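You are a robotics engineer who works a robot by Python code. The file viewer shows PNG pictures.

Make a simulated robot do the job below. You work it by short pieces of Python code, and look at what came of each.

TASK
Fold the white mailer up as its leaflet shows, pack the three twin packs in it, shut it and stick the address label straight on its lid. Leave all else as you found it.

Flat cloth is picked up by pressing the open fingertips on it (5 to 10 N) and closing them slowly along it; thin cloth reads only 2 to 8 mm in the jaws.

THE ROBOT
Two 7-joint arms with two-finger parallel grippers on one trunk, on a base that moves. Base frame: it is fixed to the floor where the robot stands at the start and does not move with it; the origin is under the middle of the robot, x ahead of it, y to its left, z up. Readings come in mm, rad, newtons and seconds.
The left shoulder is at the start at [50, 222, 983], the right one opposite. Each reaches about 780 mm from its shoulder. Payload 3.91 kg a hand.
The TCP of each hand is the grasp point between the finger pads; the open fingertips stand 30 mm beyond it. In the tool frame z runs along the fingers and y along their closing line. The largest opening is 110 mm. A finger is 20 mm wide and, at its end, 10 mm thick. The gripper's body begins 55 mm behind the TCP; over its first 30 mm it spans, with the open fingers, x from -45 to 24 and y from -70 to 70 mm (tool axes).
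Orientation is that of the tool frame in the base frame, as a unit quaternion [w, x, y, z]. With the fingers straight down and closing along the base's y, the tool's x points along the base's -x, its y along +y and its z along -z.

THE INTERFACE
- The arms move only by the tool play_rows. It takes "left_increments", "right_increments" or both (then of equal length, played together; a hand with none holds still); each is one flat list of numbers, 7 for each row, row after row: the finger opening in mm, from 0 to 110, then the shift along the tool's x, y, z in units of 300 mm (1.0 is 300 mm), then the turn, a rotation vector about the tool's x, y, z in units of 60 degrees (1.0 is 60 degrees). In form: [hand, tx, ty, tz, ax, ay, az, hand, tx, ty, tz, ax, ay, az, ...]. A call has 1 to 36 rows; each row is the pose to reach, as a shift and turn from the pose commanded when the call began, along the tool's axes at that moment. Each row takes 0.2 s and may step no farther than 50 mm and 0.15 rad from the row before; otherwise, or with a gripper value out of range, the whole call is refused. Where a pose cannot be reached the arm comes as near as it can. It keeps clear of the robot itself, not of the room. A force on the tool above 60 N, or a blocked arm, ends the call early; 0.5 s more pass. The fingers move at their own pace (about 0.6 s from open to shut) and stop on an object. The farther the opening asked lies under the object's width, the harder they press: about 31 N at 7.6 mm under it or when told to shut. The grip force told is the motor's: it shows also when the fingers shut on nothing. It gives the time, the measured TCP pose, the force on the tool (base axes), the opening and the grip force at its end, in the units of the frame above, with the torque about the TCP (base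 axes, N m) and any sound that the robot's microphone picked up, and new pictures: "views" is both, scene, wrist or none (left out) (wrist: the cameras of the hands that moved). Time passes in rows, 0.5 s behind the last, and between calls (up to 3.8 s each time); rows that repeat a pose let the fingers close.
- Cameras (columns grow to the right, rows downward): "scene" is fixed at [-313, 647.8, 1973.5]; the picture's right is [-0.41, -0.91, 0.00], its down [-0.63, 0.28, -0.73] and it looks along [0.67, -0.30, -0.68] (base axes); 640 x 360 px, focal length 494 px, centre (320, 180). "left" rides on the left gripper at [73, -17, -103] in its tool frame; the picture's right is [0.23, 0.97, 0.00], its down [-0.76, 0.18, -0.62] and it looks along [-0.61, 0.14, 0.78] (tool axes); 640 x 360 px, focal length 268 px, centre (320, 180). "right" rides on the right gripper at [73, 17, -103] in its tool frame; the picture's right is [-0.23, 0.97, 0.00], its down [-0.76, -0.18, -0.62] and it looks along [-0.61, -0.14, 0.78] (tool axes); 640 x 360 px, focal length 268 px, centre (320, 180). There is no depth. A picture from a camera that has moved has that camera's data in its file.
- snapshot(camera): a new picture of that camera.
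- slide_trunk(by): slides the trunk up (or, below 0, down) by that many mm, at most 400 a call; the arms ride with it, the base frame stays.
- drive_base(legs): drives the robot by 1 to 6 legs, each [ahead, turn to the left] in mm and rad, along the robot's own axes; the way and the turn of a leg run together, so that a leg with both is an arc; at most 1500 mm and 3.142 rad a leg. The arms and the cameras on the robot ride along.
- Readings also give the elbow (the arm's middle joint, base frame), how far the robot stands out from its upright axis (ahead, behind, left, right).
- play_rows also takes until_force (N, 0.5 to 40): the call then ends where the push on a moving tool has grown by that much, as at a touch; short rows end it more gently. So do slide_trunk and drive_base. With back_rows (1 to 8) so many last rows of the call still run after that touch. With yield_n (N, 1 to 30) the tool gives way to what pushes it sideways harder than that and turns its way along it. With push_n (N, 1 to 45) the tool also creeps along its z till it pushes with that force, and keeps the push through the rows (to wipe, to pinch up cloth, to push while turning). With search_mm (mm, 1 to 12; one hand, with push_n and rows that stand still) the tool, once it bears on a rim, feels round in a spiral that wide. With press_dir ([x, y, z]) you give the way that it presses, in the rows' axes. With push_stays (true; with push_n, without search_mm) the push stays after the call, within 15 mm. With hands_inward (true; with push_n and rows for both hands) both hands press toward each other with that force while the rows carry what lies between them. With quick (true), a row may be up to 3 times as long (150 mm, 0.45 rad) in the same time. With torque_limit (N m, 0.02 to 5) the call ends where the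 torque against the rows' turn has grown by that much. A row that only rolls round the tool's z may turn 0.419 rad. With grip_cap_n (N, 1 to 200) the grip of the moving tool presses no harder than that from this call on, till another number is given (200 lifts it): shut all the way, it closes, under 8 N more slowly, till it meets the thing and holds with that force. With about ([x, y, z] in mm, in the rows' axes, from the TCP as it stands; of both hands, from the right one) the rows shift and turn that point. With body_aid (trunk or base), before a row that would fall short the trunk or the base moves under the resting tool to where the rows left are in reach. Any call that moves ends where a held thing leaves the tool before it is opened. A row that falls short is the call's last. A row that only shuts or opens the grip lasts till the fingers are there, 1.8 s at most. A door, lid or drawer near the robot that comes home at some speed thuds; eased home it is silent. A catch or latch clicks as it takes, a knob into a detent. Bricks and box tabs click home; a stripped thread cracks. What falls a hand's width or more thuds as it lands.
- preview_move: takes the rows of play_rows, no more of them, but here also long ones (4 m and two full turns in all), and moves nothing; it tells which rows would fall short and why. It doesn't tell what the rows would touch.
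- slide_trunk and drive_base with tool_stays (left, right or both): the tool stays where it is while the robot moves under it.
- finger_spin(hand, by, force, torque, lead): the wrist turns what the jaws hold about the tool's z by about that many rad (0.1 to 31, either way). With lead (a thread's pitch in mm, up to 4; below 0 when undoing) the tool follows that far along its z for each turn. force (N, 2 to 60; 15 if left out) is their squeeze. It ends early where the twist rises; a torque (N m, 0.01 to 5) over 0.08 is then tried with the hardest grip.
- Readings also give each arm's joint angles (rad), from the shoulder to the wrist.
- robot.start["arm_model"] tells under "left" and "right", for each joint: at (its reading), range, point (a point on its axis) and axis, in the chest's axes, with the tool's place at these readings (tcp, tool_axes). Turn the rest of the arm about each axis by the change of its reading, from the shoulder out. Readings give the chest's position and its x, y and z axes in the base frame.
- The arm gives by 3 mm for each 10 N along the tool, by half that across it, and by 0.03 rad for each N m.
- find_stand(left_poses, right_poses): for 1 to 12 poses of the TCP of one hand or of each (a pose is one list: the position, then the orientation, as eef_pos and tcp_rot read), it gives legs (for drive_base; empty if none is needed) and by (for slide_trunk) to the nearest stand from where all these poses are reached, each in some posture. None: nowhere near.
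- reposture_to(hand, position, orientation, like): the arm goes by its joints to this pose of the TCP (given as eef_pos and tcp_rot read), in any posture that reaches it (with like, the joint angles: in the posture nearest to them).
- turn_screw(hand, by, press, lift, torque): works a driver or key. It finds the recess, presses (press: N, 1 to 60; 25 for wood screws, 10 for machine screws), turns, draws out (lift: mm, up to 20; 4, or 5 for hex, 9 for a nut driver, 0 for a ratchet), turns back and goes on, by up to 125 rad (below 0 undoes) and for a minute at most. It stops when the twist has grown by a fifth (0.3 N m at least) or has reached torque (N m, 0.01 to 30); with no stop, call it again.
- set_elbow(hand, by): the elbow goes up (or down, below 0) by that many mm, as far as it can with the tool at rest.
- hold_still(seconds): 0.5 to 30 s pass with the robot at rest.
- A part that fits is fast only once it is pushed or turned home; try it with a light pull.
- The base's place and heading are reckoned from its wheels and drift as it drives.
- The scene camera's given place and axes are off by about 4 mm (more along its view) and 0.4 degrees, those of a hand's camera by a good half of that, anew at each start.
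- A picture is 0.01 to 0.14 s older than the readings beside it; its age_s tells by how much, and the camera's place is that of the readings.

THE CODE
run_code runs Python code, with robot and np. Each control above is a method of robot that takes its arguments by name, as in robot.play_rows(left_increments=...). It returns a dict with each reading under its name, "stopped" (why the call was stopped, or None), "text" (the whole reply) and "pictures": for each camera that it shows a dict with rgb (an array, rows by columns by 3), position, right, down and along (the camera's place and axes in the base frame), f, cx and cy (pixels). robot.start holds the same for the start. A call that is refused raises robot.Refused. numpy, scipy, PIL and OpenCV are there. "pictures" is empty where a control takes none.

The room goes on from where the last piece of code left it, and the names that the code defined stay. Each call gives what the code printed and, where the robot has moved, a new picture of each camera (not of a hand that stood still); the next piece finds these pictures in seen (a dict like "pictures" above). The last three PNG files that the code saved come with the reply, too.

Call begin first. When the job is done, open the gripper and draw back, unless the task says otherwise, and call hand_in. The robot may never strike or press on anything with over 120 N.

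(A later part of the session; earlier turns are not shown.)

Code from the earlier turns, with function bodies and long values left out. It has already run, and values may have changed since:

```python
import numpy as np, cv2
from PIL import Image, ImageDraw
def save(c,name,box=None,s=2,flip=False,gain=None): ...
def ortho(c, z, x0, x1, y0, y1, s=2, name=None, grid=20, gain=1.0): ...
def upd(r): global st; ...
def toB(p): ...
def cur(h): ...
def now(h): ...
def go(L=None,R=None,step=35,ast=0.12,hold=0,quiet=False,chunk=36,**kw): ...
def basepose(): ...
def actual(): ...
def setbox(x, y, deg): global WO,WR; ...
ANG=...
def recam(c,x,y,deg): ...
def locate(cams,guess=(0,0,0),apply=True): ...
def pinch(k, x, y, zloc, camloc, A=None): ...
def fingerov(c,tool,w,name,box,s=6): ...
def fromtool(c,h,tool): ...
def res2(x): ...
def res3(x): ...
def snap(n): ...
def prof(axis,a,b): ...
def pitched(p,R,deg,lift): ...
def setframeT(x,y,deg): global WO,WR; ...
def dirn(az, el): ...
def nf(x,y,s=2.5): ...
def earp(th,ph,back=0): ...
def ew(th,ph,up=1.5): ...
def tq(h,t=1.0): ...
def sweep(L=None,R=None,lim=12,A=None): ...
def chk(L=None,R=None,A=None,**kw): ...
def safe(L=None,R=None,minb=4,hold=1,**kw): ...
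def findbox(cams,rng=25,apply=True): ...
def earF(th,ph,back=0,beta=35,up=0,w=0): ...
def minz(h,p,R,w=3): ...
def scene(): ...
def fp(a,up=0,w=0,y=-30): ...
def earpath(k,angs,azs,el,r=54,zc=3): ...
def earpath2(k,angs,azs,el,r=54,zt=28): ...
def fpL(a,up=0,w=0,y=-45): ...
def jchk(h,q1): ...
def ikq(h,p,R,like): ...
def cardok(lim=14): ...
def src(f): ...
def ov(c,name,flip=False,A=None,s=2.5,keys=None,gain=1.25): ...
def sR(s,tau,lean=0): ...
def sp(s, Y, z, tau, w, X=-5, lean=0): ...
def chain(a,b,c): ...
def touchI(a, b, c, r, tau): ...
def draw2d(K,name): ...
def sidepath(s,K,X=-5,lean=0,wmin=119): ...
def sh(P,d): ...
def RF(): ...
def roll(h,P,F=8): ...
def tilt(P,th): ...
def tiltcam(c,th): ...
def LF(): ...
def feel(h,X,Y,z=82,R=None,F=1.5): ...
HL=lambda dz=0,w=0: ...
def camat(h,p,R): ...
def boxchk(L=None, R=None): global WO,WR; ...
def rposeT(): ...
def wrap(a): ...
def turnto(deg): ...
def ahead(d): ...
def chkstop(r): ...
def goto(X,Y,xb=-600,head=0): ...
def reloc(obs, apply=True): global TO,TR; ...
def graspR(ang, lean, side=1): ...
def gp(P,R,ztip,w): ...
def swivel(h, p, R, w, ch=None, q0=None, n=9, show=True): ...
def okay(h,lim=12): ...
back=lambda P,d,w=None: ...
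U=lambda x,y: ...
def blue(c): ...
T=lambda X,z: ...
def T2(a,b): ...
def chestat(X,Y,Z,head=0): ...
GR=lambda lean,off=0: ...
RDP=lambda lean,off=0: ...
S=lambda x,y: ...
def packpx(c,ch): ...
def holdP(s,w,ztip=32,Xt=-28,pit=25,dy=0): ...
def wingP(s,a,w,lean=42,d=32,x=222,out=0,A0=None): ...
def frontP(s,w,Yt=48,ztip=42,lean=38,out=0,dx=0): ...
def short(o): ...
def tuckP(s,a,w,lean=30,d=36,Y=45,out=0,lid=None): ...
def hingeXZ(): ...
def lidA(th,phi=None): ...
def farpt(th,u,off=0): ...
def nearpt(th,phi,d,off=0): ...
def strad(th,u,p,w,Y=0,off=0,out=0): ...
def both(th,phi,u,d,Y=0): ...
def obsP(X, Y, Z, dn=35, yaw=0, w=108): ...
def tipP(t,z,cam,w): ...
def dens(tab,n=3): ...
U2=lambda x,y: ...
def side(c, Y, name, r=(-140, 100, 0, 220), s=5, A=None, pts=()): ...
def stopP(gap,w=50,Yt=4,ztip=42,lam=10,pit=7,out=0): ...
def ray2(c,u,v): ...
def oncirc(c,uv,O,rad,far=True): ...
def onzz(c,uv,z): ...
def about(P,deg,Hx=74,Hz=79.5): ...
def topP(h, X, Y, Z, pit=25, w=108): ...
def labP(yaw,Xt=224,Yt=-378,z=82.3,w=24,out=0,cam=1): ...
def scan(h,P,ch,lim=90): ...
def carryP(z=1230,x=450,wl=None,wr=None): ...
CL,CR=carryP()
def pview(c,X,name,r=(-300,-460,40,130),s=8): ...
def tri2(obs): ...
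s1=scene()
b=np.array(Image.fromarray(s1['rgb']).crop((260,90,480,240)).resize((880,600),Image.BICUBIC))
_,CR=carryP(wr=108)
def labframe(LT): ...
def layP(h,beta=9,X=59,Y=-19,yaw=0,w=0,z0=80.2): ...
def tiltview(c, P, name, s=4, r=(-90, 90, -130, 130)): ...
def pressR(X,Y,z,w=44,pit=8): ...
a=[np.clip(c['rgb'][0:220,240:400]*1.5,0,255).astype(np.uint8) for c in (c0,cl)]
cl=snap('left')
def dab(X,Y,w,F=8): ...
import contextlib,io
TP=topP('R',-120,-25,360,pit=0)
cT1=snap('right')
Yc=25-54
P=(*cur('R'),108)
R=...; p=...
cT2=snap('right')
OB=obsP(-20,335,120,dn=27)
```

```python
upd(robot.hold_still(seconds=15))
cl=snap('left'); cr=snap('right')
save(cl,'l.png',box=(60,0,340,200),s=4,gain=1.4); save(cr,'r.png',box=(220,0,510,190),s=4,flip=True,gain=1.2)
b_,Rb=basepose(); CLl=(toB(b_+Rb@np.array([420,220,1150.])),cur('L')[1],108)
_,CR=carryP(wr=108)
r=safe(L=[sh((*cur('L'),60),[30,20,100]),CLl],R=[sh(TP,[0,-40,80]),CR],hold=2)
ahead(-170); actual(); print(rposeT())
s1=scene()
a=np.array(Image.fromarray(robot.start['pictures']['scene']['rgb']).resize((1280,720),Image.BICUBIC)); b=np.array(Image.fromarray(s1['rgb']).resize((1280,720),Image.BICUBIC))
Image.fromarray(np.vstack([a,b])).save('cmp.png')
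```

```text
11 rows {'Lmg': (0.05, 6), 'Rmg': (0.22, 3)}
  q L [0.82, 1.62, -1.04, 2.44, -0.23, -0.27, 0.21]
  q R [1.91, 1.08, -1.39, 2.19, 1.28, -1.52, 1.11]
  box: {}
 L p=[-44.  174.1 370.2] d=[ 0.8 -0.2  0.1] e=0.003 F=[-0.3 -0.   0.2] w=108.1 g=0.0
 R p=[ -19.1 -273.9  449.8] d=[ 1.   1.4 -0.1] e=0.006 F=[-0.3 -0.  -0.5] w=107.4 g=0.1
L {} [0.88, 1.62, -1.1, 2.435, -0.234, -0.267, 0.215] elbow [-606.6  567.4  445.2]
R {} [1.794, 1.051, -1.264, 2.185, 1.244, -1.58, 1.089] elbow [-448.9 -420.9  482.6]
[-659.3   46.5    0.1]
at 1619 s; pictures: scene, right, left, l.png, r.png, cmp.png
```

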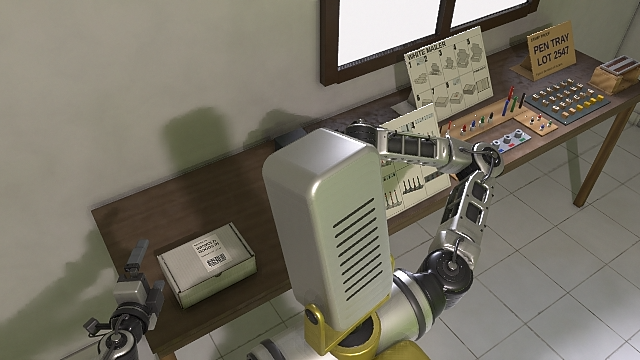

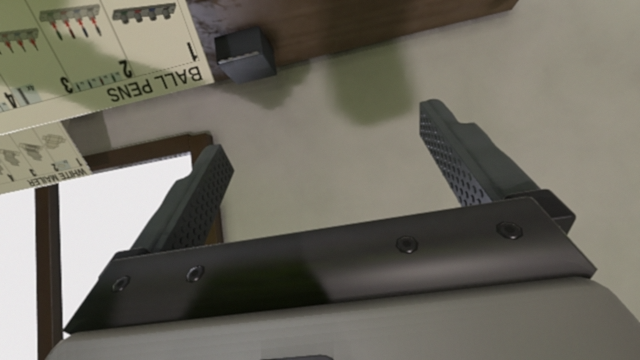

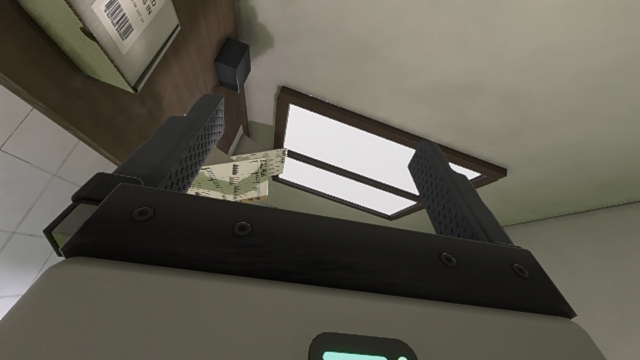

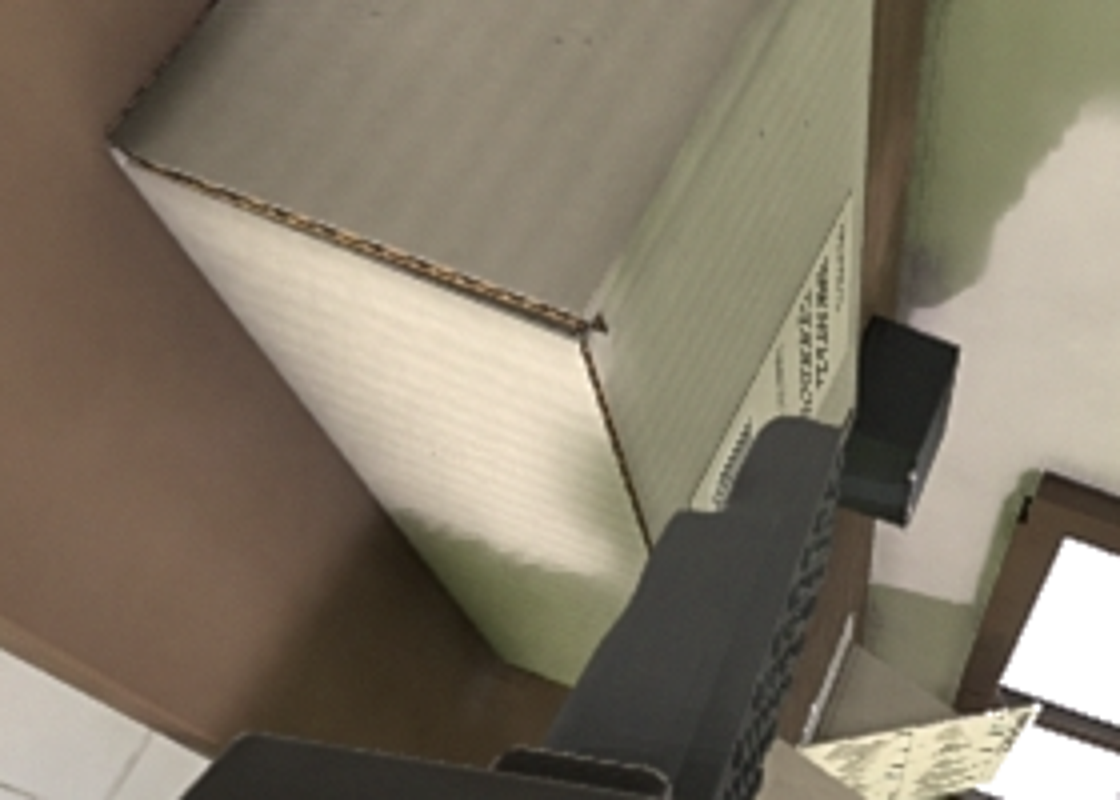

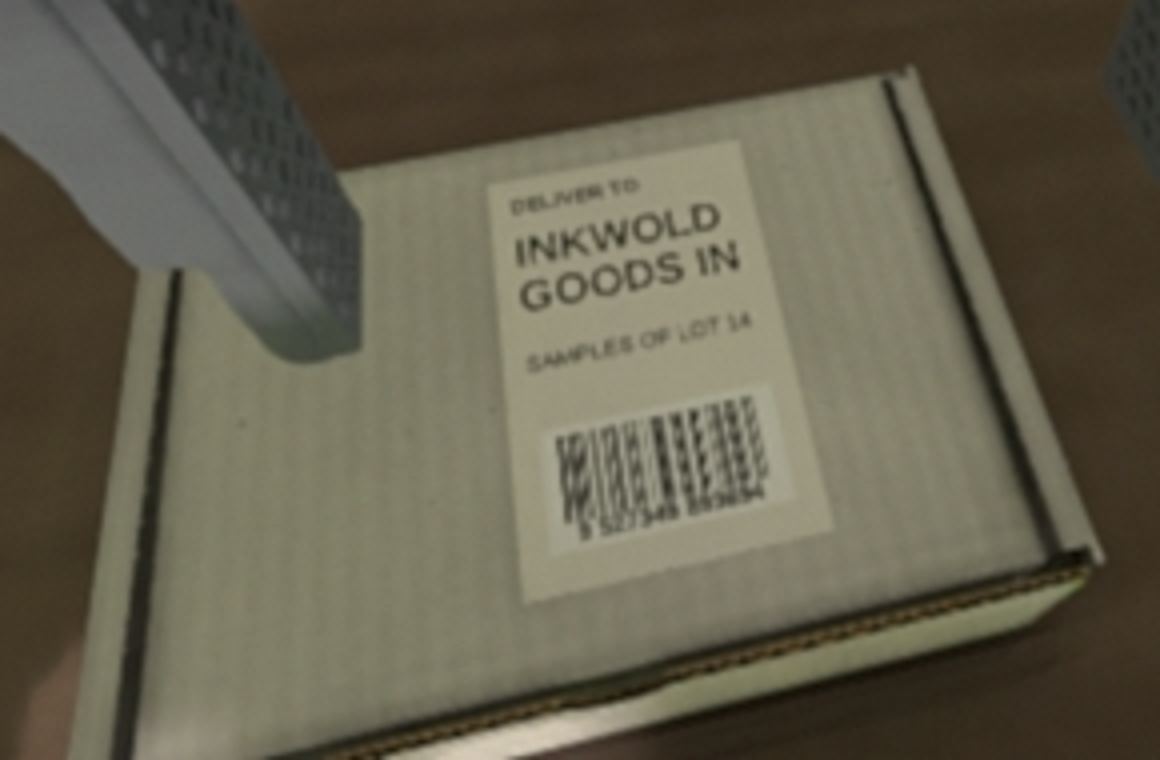

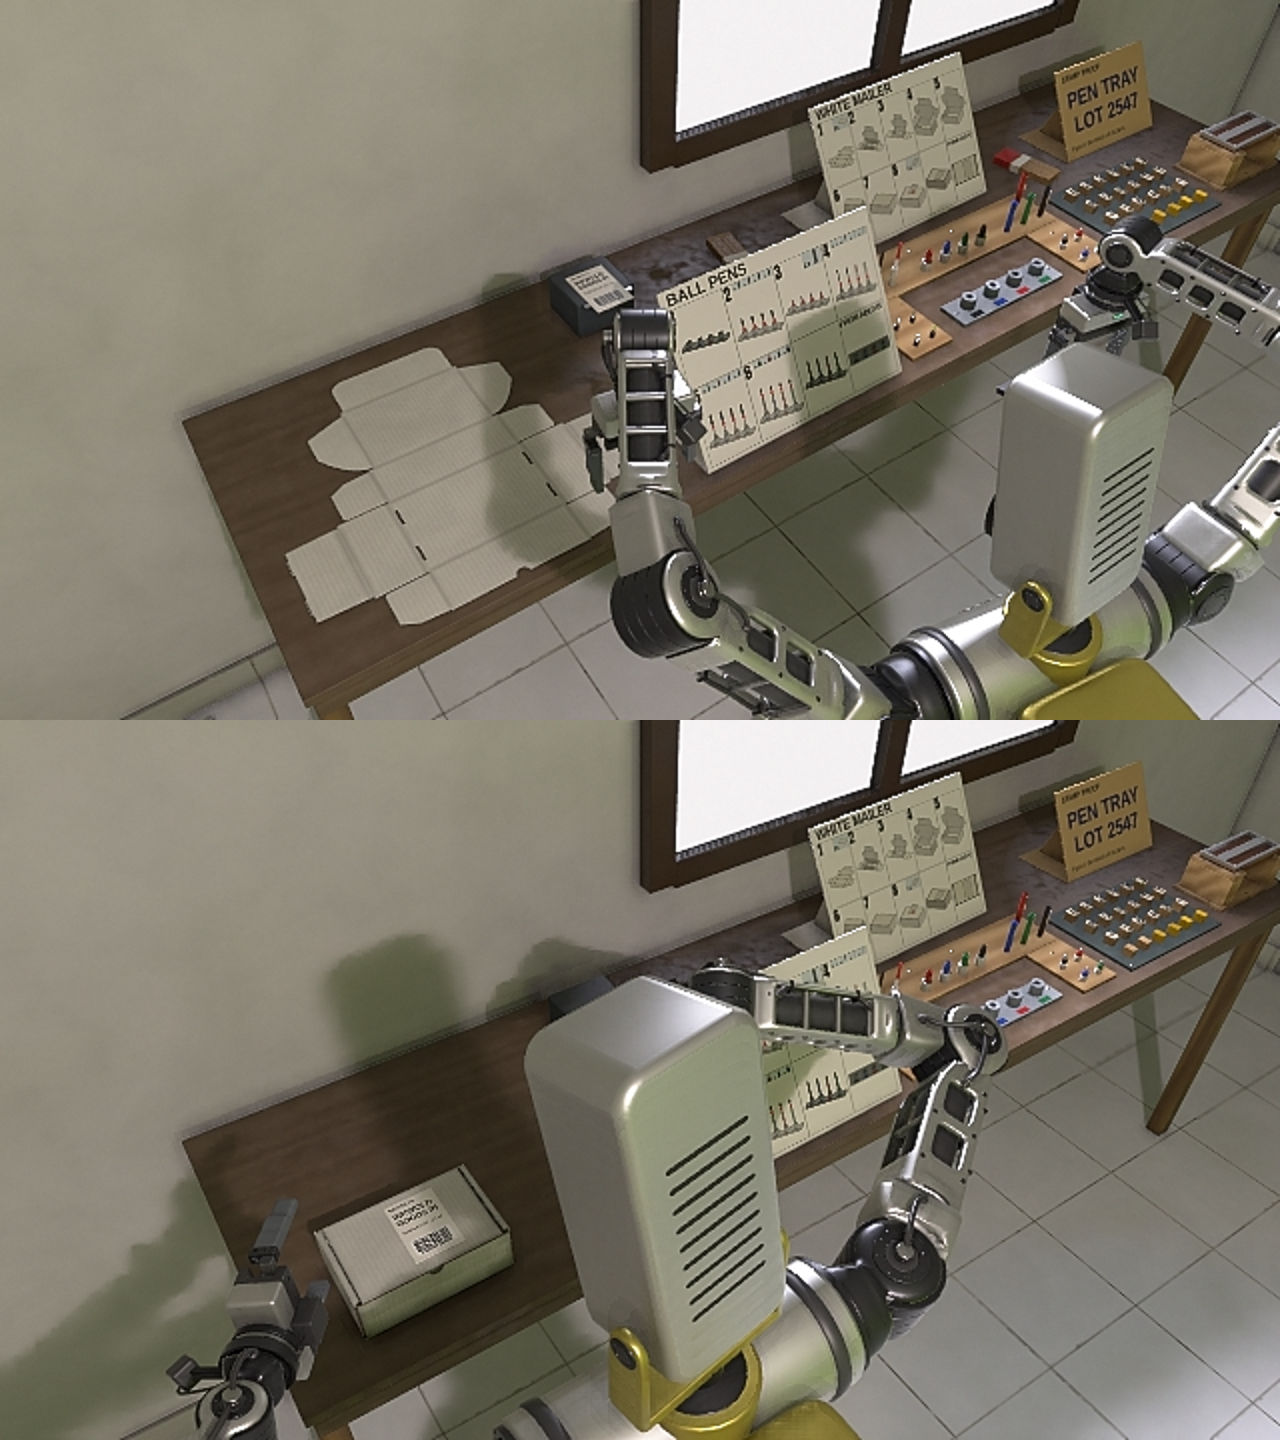

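Request:
hand_in()

```text
Handed in.
```

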